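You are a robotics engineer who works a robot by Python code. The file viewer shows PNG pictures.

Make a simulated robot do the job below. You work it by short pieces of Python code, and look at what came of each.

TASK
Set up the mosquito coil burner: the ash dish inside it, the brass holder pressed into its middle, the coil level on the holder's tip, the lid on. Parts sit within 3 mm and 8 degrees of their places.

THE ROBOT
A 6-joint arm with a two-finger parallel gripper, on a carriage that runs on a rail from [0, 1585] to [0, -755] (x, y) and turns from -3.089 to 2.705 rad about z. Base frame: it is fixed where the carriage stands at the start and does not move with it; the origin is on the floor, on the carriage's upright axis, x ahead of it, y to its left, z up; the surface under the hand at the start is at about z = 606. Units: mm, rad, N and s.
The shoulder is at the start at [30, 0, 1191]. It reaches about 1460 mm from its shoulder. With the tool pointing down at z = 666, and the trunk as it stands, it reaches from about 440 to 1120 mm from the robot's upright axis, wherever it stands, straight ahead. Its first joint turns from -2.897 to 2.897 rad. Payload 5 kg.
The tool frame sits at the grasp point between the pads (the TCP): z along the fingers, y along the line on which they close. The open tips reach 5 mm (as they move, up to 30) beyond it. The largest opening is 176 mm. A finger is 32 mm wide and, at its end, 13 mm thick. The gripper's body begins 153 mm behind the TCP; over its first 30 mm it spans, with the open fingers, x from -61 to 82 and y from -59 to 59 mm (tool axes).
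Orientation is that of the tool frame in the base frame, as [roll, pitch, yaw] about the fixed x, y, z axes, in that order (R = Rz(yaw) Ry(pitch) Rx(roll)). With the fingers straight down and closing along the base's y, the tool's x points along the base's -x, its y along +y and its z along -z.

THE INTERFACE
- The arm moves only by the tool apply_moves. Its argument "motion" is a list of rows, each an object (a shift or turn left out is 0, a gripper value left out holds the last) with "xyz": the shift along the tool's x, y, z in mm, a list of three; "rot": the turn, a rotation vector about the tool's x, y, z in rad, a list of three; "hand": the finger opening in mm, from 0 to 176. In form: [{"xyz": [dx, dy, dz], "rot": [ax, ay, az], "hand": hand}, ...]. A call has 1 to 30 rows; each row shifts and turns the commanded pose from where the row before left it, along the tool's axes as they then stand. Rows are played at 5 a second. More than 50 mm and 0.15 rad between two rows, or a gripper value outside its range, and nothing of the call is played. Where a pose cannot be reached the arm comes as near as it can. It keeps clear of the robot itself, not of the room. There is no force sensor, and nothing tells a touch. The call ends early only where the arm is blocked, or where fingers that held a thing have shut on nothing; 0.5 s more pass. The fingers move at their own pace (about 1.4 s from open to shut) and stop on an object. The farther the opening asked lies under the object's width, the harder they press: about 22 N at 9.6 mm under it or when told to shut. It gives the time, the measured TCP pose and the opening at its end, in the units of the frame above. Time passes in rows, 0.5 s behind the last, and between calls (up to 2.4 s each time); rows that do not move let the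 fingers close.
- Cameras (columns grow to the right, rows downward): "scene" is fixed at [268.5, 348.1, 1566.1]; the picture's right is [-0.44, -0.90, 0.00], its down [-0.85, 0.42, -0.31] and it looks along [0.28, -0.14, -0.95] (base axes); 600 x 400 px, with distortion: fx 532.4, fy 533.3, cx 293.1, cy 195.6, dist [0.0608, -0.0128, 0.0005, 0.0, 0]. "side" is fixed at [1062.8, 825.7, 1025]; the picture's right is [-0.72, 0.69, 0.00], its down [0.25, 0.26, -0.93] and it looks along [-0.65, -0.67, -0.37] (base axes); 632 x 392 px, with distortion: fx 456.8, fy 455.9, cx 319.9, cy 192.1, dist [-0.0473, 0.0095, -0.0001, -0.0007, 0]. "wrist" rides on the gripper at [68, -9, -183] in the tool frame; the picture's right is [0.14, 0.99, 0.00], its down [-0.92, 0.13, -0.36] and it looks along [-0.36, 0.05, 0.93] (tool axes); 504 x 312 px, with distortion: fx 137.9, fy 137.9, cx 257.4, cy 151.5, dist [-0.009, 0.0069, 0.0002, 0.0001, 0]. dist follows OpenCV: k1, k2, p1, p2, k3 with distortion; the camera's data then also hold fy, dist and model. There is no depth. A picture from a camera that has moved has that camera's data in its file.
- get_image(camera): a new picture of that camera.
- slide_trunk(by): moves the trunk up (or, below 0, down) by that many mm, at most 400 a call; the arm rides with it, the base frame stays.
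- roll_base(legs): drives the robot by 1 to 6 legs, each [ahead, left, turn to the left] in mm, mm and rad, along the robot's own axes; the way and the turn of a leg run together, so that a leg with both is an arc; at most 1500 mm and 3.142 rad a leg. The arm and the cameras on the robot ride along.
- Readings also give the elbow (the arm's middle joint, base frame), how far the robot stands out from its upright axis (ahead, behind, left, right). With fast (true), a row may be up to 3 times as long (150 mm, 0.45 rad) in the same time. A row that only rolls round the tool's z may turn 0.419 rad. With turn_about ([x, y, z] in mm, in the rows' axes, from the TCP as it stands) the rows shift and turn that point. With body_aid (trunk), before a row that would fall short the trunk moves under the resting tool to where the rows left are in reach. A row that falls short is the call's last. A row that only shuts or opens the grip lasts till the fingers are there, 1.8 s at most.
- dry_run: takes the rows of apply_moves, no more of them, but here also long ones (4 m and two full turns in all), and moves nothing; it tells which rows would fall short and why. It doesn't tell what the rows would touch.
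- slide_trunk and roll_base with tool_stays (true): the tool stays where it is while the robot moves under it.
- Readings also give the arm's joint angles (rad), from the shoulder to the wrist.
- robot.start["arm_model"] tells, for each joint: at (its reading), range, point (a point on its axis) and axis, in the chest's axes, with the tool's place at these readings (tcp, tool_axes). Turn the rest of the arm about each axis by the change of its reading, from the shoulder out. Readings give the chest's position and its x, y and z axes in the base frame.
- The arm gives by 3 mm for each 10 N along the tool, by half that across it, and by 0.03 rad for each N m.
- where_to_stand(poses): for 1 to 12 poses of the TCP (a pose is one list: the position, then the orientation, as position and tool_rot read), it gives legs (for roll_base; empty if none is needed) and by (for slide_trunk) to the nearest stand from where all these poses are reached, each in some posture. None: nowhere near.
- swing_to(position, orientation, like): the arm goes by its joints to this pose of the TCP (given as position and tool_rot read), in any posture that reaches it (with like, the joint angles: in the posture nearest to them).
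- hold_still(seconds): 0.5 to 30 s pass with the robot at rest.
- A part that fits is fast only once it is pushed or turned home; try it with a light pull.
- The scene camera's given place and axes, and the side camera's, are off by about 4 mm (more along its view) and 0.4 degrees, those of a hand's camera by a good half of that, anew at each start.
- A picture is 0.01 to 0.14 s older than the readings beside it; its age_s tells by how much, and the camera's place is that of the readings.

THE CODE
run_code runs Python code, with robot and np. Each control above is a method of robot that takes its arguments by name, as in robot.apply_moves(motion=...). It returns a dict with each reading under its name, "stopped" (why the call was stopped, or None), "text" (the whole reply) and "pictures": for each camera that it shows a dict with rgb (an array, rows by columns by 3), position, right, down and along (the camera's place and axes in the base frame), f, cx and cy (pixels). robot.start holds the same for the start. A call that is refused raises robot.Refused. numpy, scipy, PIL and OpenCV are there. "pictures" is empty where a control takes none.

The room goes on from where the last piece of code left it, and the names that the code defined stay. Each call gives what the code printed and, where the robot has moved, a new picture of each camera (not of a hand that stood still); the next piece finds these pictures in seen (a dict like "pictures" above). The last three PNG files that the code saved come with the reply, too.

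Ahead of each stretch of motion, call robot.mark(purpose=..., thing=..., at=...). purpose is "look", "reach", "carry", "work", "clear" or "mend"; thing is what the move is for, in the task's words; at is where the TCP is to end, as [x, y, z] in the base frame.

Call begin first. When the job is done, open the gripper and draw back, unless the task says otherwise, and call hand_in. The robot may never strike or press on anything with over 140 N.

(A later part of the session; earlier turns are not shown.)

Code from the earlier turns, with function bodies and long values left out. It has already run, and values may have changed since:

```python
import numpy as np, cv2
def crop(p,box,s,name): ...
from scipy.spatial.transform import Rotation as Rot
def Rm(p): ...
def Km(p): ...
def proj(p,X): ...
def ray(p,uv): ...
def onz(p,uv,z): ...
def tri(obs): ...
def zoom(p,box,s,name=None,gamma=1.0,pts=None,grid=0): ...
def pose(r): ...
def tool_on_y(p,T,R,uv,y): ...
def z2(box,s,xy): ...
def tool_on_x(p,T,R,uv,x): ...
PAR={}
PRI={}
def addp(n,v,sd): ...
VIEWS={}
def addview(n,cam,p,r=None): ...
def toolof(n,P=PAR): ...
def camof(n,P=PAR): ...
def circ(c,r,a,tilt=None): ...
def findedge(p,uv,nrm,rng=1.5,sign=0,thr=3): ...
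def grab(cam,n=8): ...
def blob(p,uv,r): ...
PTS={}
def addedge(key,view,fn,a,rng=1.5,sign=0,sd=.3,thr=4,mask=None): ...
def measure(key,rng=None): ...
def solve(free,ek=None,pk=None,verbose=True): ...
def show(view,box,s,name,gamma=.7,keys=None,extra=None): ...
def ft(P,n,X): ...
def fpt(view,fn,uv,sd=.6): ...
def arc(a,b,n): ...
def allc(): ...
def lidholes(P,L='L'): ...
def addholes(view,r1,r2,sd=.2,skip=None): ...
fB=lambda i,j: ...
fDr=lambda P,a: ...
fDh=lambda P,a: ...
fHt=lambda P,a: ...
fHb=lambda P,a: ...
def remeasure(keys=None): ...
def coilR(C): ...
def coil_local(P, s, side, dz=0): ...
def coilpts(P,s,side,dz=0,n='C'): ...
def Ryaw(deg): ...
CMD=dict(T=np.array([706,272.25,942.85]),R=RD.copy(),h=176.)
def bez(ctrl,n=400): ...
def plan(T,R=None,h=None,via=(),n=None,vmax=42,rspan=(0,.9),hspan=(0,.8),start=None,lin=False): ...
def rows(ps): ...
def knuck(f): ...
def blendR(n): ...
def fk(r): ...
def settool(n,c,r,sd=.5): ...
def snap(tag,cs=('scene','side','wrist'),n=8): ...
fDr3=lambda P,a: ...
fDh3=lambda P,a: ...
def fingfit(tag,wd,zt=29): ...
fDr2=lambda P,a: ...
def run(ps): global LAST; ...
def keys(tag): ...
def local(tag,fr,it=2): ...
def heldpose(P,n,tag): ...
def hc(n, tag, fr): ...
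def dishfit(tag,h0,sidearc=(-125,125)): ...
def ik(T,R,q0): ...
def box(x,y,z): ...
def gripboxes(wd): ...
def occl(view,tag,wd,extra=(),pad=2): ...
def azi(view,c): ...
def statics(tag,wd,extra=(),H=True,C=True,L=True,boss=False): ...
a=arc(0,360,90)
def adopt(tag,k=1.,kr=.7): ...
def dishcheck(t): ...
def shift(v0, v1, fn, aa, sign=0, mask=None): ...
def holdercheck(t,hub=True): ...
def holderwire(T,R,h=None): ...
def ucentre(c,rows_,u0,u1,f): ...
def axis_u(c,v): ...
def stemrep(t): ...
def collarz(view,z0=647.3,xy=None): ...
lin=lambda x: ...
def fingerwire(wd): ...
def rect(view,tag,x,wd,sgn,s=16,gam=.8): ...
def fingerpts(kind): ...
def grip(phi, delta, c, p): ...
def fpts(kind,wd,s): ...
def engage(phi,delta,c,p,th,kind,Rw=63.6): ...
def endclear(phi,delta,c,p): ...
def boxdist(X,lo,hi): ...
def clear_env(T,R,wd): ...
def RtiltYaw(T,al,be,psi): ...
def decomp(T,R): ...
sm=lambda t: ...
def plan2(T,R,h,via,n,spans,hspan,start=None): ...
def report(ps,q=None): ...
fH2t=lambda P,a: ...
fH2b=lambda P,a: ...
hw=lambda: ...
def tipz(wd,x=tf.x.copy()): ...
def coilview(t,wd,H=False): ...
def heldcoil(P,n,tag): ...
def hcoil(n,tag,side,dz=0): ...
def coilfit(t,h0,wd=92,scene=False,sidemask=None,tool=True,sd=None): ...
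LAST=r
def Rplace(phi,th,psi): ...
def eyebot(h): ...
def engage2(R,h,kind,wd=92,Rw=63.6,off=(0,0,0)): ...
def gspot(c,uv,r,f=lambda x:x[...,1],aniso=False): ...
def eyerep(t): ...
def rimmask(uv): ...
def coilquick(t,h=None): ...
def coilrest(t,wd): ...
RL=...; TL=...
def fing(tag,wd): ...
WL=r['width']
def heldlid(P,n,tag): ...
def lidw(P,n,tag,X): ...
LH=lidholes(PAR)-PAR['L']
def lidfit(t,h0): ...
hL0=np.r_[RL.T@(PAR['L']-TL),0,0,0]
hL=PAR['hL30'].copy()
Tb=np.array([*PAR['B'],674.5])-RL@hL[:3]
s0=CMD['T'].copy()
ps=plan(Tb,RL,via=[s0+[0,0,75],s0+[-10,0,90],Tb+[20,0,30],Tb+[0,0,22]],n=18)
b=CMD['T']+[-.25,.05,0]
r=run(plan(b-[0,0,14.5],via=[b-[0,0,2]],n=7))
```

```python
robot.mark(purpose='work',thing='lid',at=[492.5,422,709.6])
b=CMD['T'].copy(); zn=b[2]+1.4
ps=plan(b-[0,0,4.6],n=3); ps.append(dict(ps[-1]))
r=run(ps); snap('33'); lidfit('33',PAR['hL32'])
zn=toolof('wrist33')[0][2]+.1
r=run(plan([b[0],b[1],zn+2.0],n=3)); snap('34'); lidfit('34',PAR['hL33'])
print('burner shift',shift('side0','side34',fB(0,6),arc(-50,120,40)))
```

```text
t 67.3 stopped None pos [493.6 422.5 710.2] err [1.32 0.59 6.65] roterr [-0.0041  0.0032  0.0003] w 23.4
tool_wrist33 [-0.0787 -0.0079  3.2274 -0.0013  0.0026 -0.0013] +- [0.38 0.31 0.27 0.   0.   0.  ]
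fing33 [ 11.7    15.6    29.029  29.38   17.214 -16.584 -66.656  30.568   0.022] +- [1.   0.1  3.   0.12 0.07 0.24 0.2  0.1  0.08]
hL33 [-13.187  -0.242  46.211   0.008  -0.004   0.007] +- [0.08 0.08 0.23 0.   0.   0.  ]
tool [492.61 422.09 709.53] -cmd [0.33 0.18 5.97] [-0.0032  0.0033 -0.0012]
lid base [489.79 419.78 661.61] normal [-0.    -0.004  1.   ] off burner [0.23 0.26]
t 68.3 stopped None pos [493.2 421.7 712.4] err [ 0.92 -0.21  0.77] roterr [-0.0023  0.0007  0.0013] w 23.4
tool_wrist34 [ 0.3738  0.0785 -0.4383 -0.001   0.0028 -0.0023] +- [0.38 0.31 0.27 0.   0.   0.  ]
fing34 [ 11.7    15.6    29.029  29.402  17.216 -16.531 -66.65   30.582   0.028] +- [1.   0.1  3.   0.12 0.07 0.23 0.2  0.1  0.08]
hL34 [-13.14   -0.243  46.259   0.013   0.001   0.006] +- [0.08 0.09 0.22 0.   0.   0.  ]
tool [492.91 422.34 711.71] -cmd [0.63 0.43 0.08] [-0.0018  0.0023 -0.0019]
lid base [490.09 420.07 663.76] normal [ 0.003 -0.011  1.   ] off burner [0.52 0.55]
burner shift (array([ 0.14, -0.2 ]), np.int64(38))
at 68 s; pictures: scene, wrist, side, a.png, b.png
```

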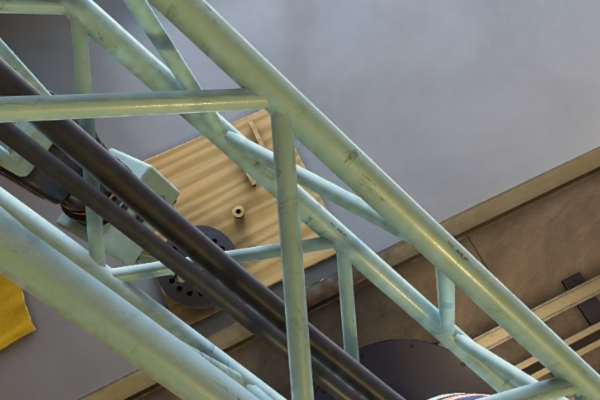

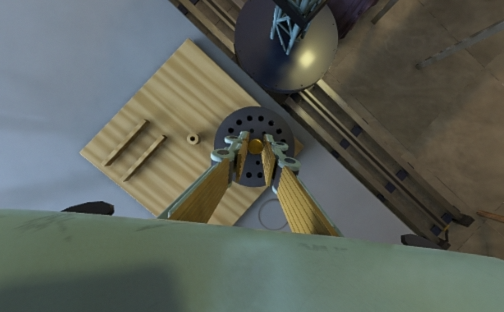

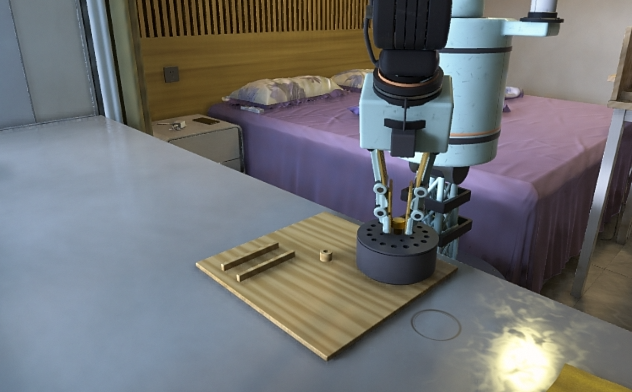

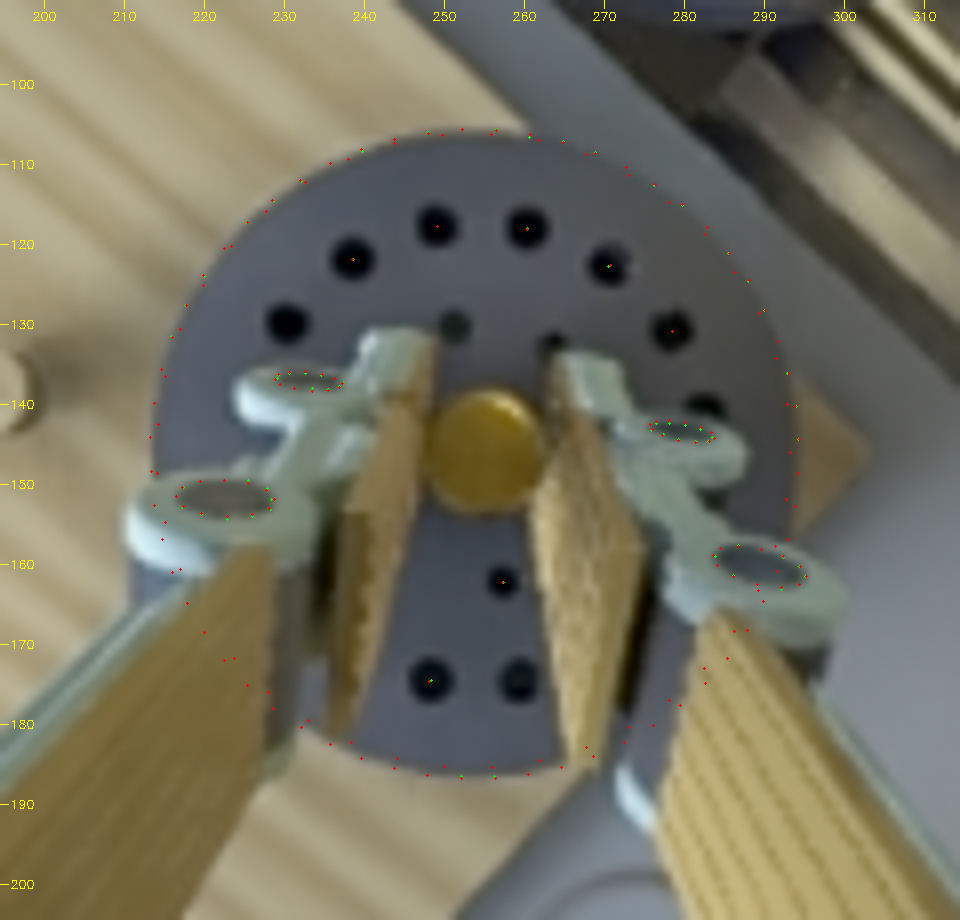

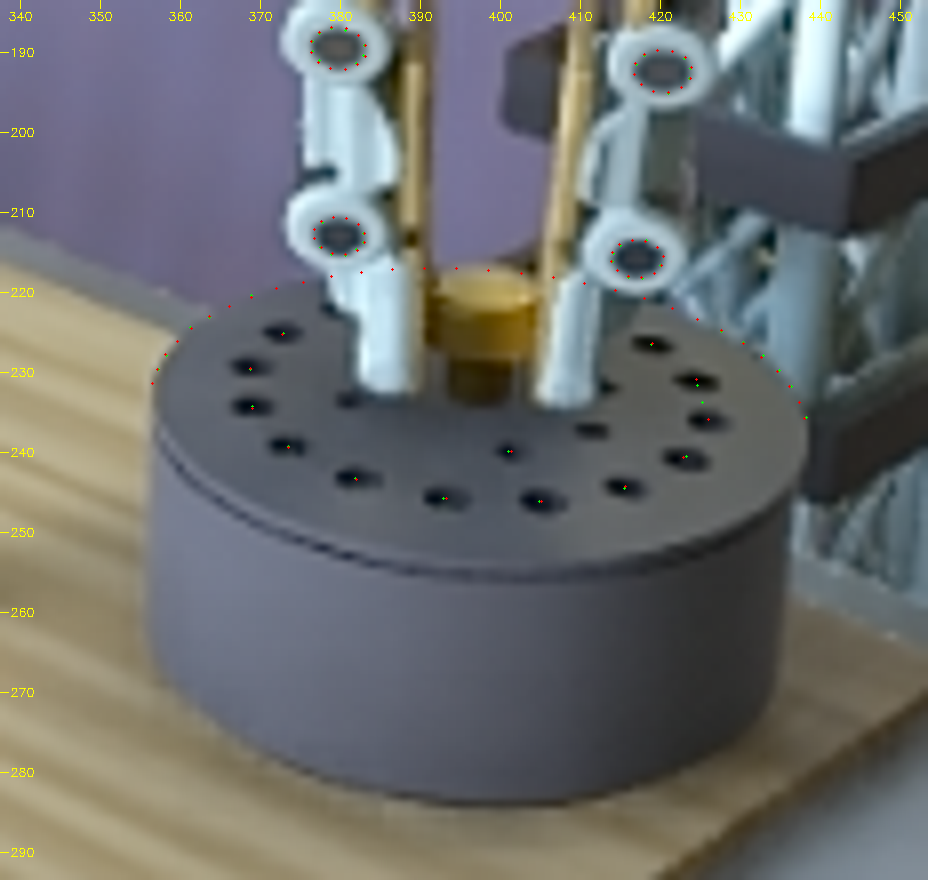

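```python
xy=[b[0]-.2,b[1]-.2]
ps=plan([*xy,zn-9],n=5); ps.append(dict(ps[-1])); ps+=plan([*xy,zn-.8],n=3,start=ps[-1])
r=run(ps)
Tend=np.array([590,400,860.])
robot.mark(purpose='clear',thing='lid',at=Tend.tolist())
r=run([dict(CMD,h=44)])
if r['width']>40:
    s0=CMD['T'].copy(); ps=plan(Tend,h=90,via=[s0+[0,0,90]],n=9,hspan=(.1,.9))
    r=run(ps)
snap('35')
addp('L2',[*PAR['B'],661.6,0,0,0],np.array([3,3,3,.1,.1,.05]))
lw=lambda P,X:np.atleast_2d(X)@Rot.from_rotvec(P['L2'][3:]).as_matrix().T+P['L2'][:3]
settool('wrist35',CMD,LAST,1); c=camof('wrist35')
PTS[('sock','wrist35')]=dict(view='wrist35',fn=lambda P:P['p_sock'],m=blob(c,proj(c,PAR['p_sock'])[0],2.6)[0],sd=.25)
for v,r1 in(('side35',4),('wrist35',3)):
    c=camof(v); m=occl(v,'35',90,[lw(PAR,np.vstack([circ([0,0,36],12,a),circ([0,0,12],8,a)]))],pad=2)
    for i,uv in enumerate(proj(c,lw(PAR,LH))):
        if m(uv)[0]:
            q,s_=blob(c,uv,r1 if i<16 else r1*.8)
            if s_>.45 and np.linalg.norm(q-uv)<2.5: PTS[('hole',v,i)]=dict(view=v,fn=lambda P,i=i:lw(P,LH[i]),m=q,sd=.25)
    addedge(('Lr',v),v,lambda P,a:lw(P,circ([0,0,P['Ld'][1]],P['Ld'][0],a)),arc(125,310,30),mask=m)
local('35',['L2','tool_wrist35']); print('lid off',PAR['L2'][:2]-PAR['B'],'tilt',np.degrees(np.linalg.norm(PAR['L2'][3:5])),'burner',shift('side0','side35',fB(0,6),arc(-50,120,40)))
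show('side35',(340,195,455,295),8,'a.png'); zoom(camof('wrist35'),(215,65,315,150),9,'b.png',.6)
```

```text
t 70.4 stopped None pos [492.7 422.5 709. ] err [0.62 0.79 0.17] roterr [-0.0023  0.0007  0.0013] w 23.3
t 71.2 stopped None pos [492.7 421.6 708.2] err [ 0.62 -0.11 -0.63] roterr [-0.0023  0.0007  0.0013] w 43.5
t 73.4 stopped None pos [590.4 398.8 862.2] err [ 0.4 -1.2  2.2] roterr [-0.0031  0.0038 -0.0051] w 88.7
L2 [489.385 419.299 661.891   0.004   0.003   0.005] +- [0.52 0.37 0.32 0.   0.   0.  ]
tool_wrist35 [-0.6343  0.7314  0.7021  0.0002  0.0004 -0.0006] +- [0.54 0.46 0.69 0.   0.   0.  ]
tool [589.19 400.38 861.1 ] -cmd [-0.81  0.38  1.1 ] [-0.0011  0.002  -0.0021]
lid off [-0.17922666 -0.22013318] tilt 0.29450559233056905 burner (array([ 0.21, -0.24]), np.int64(38))
at 73 s; pictures: scene, wrist, side, a.png, b.png
```

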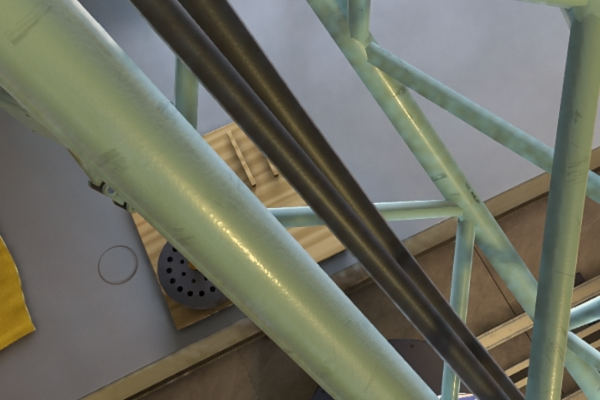

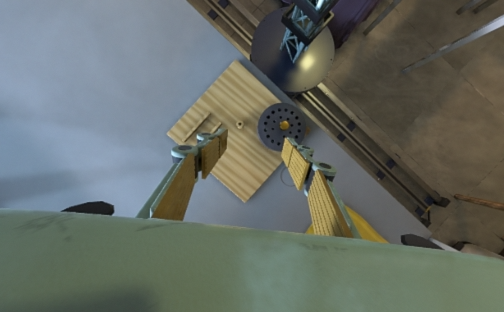

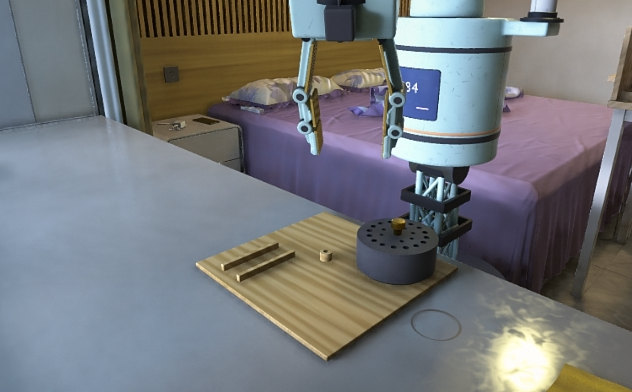

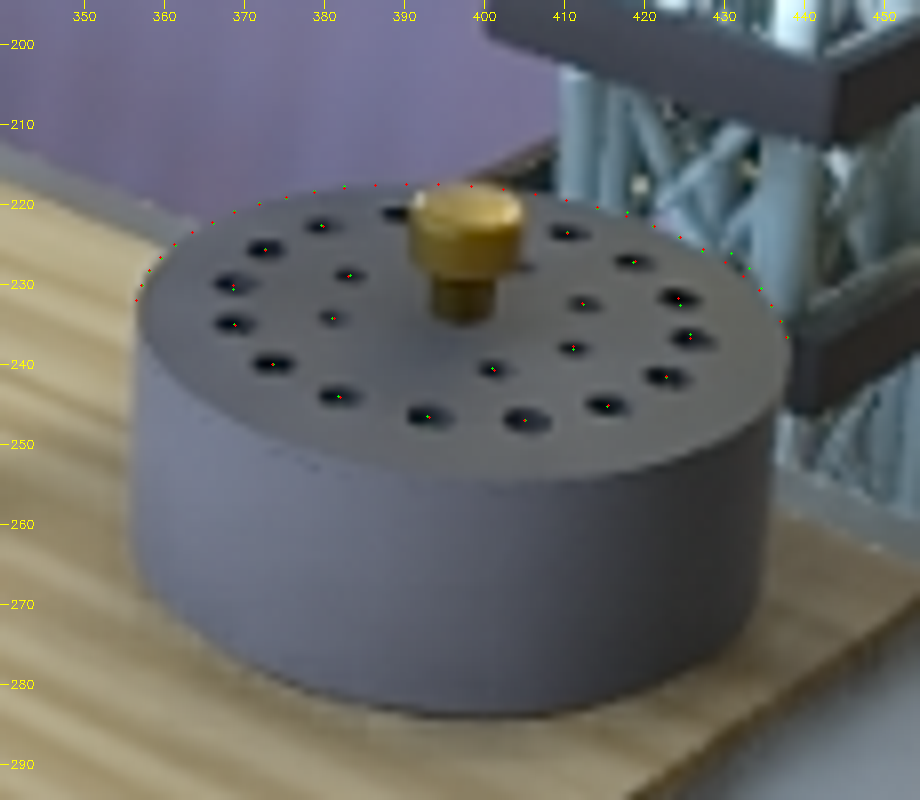

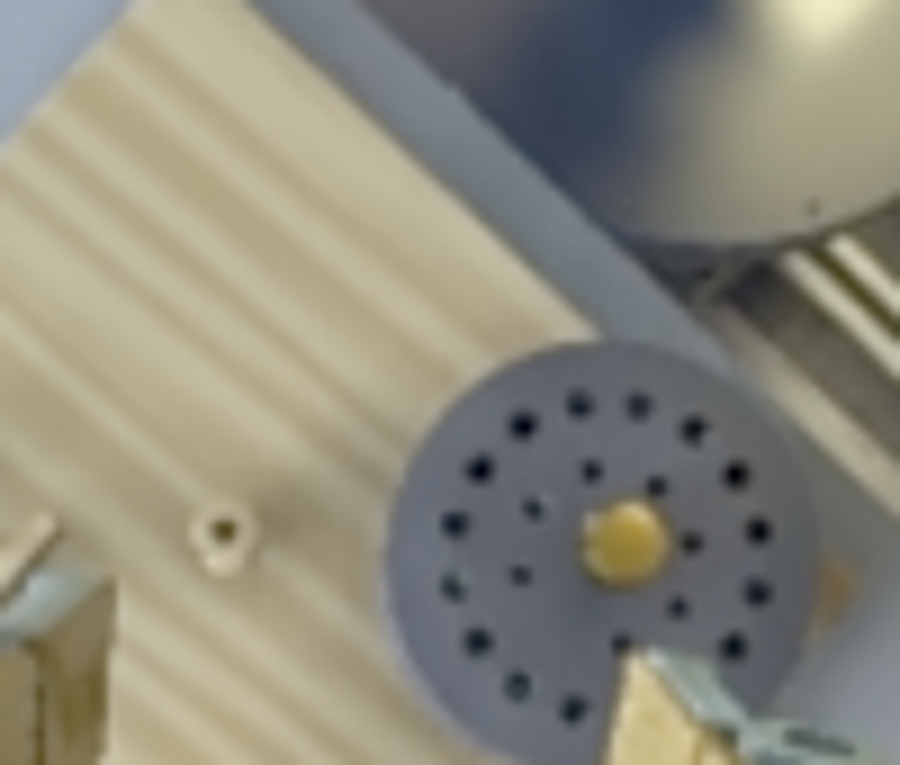

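Request:
hand_in()

```text
Handed in.
```

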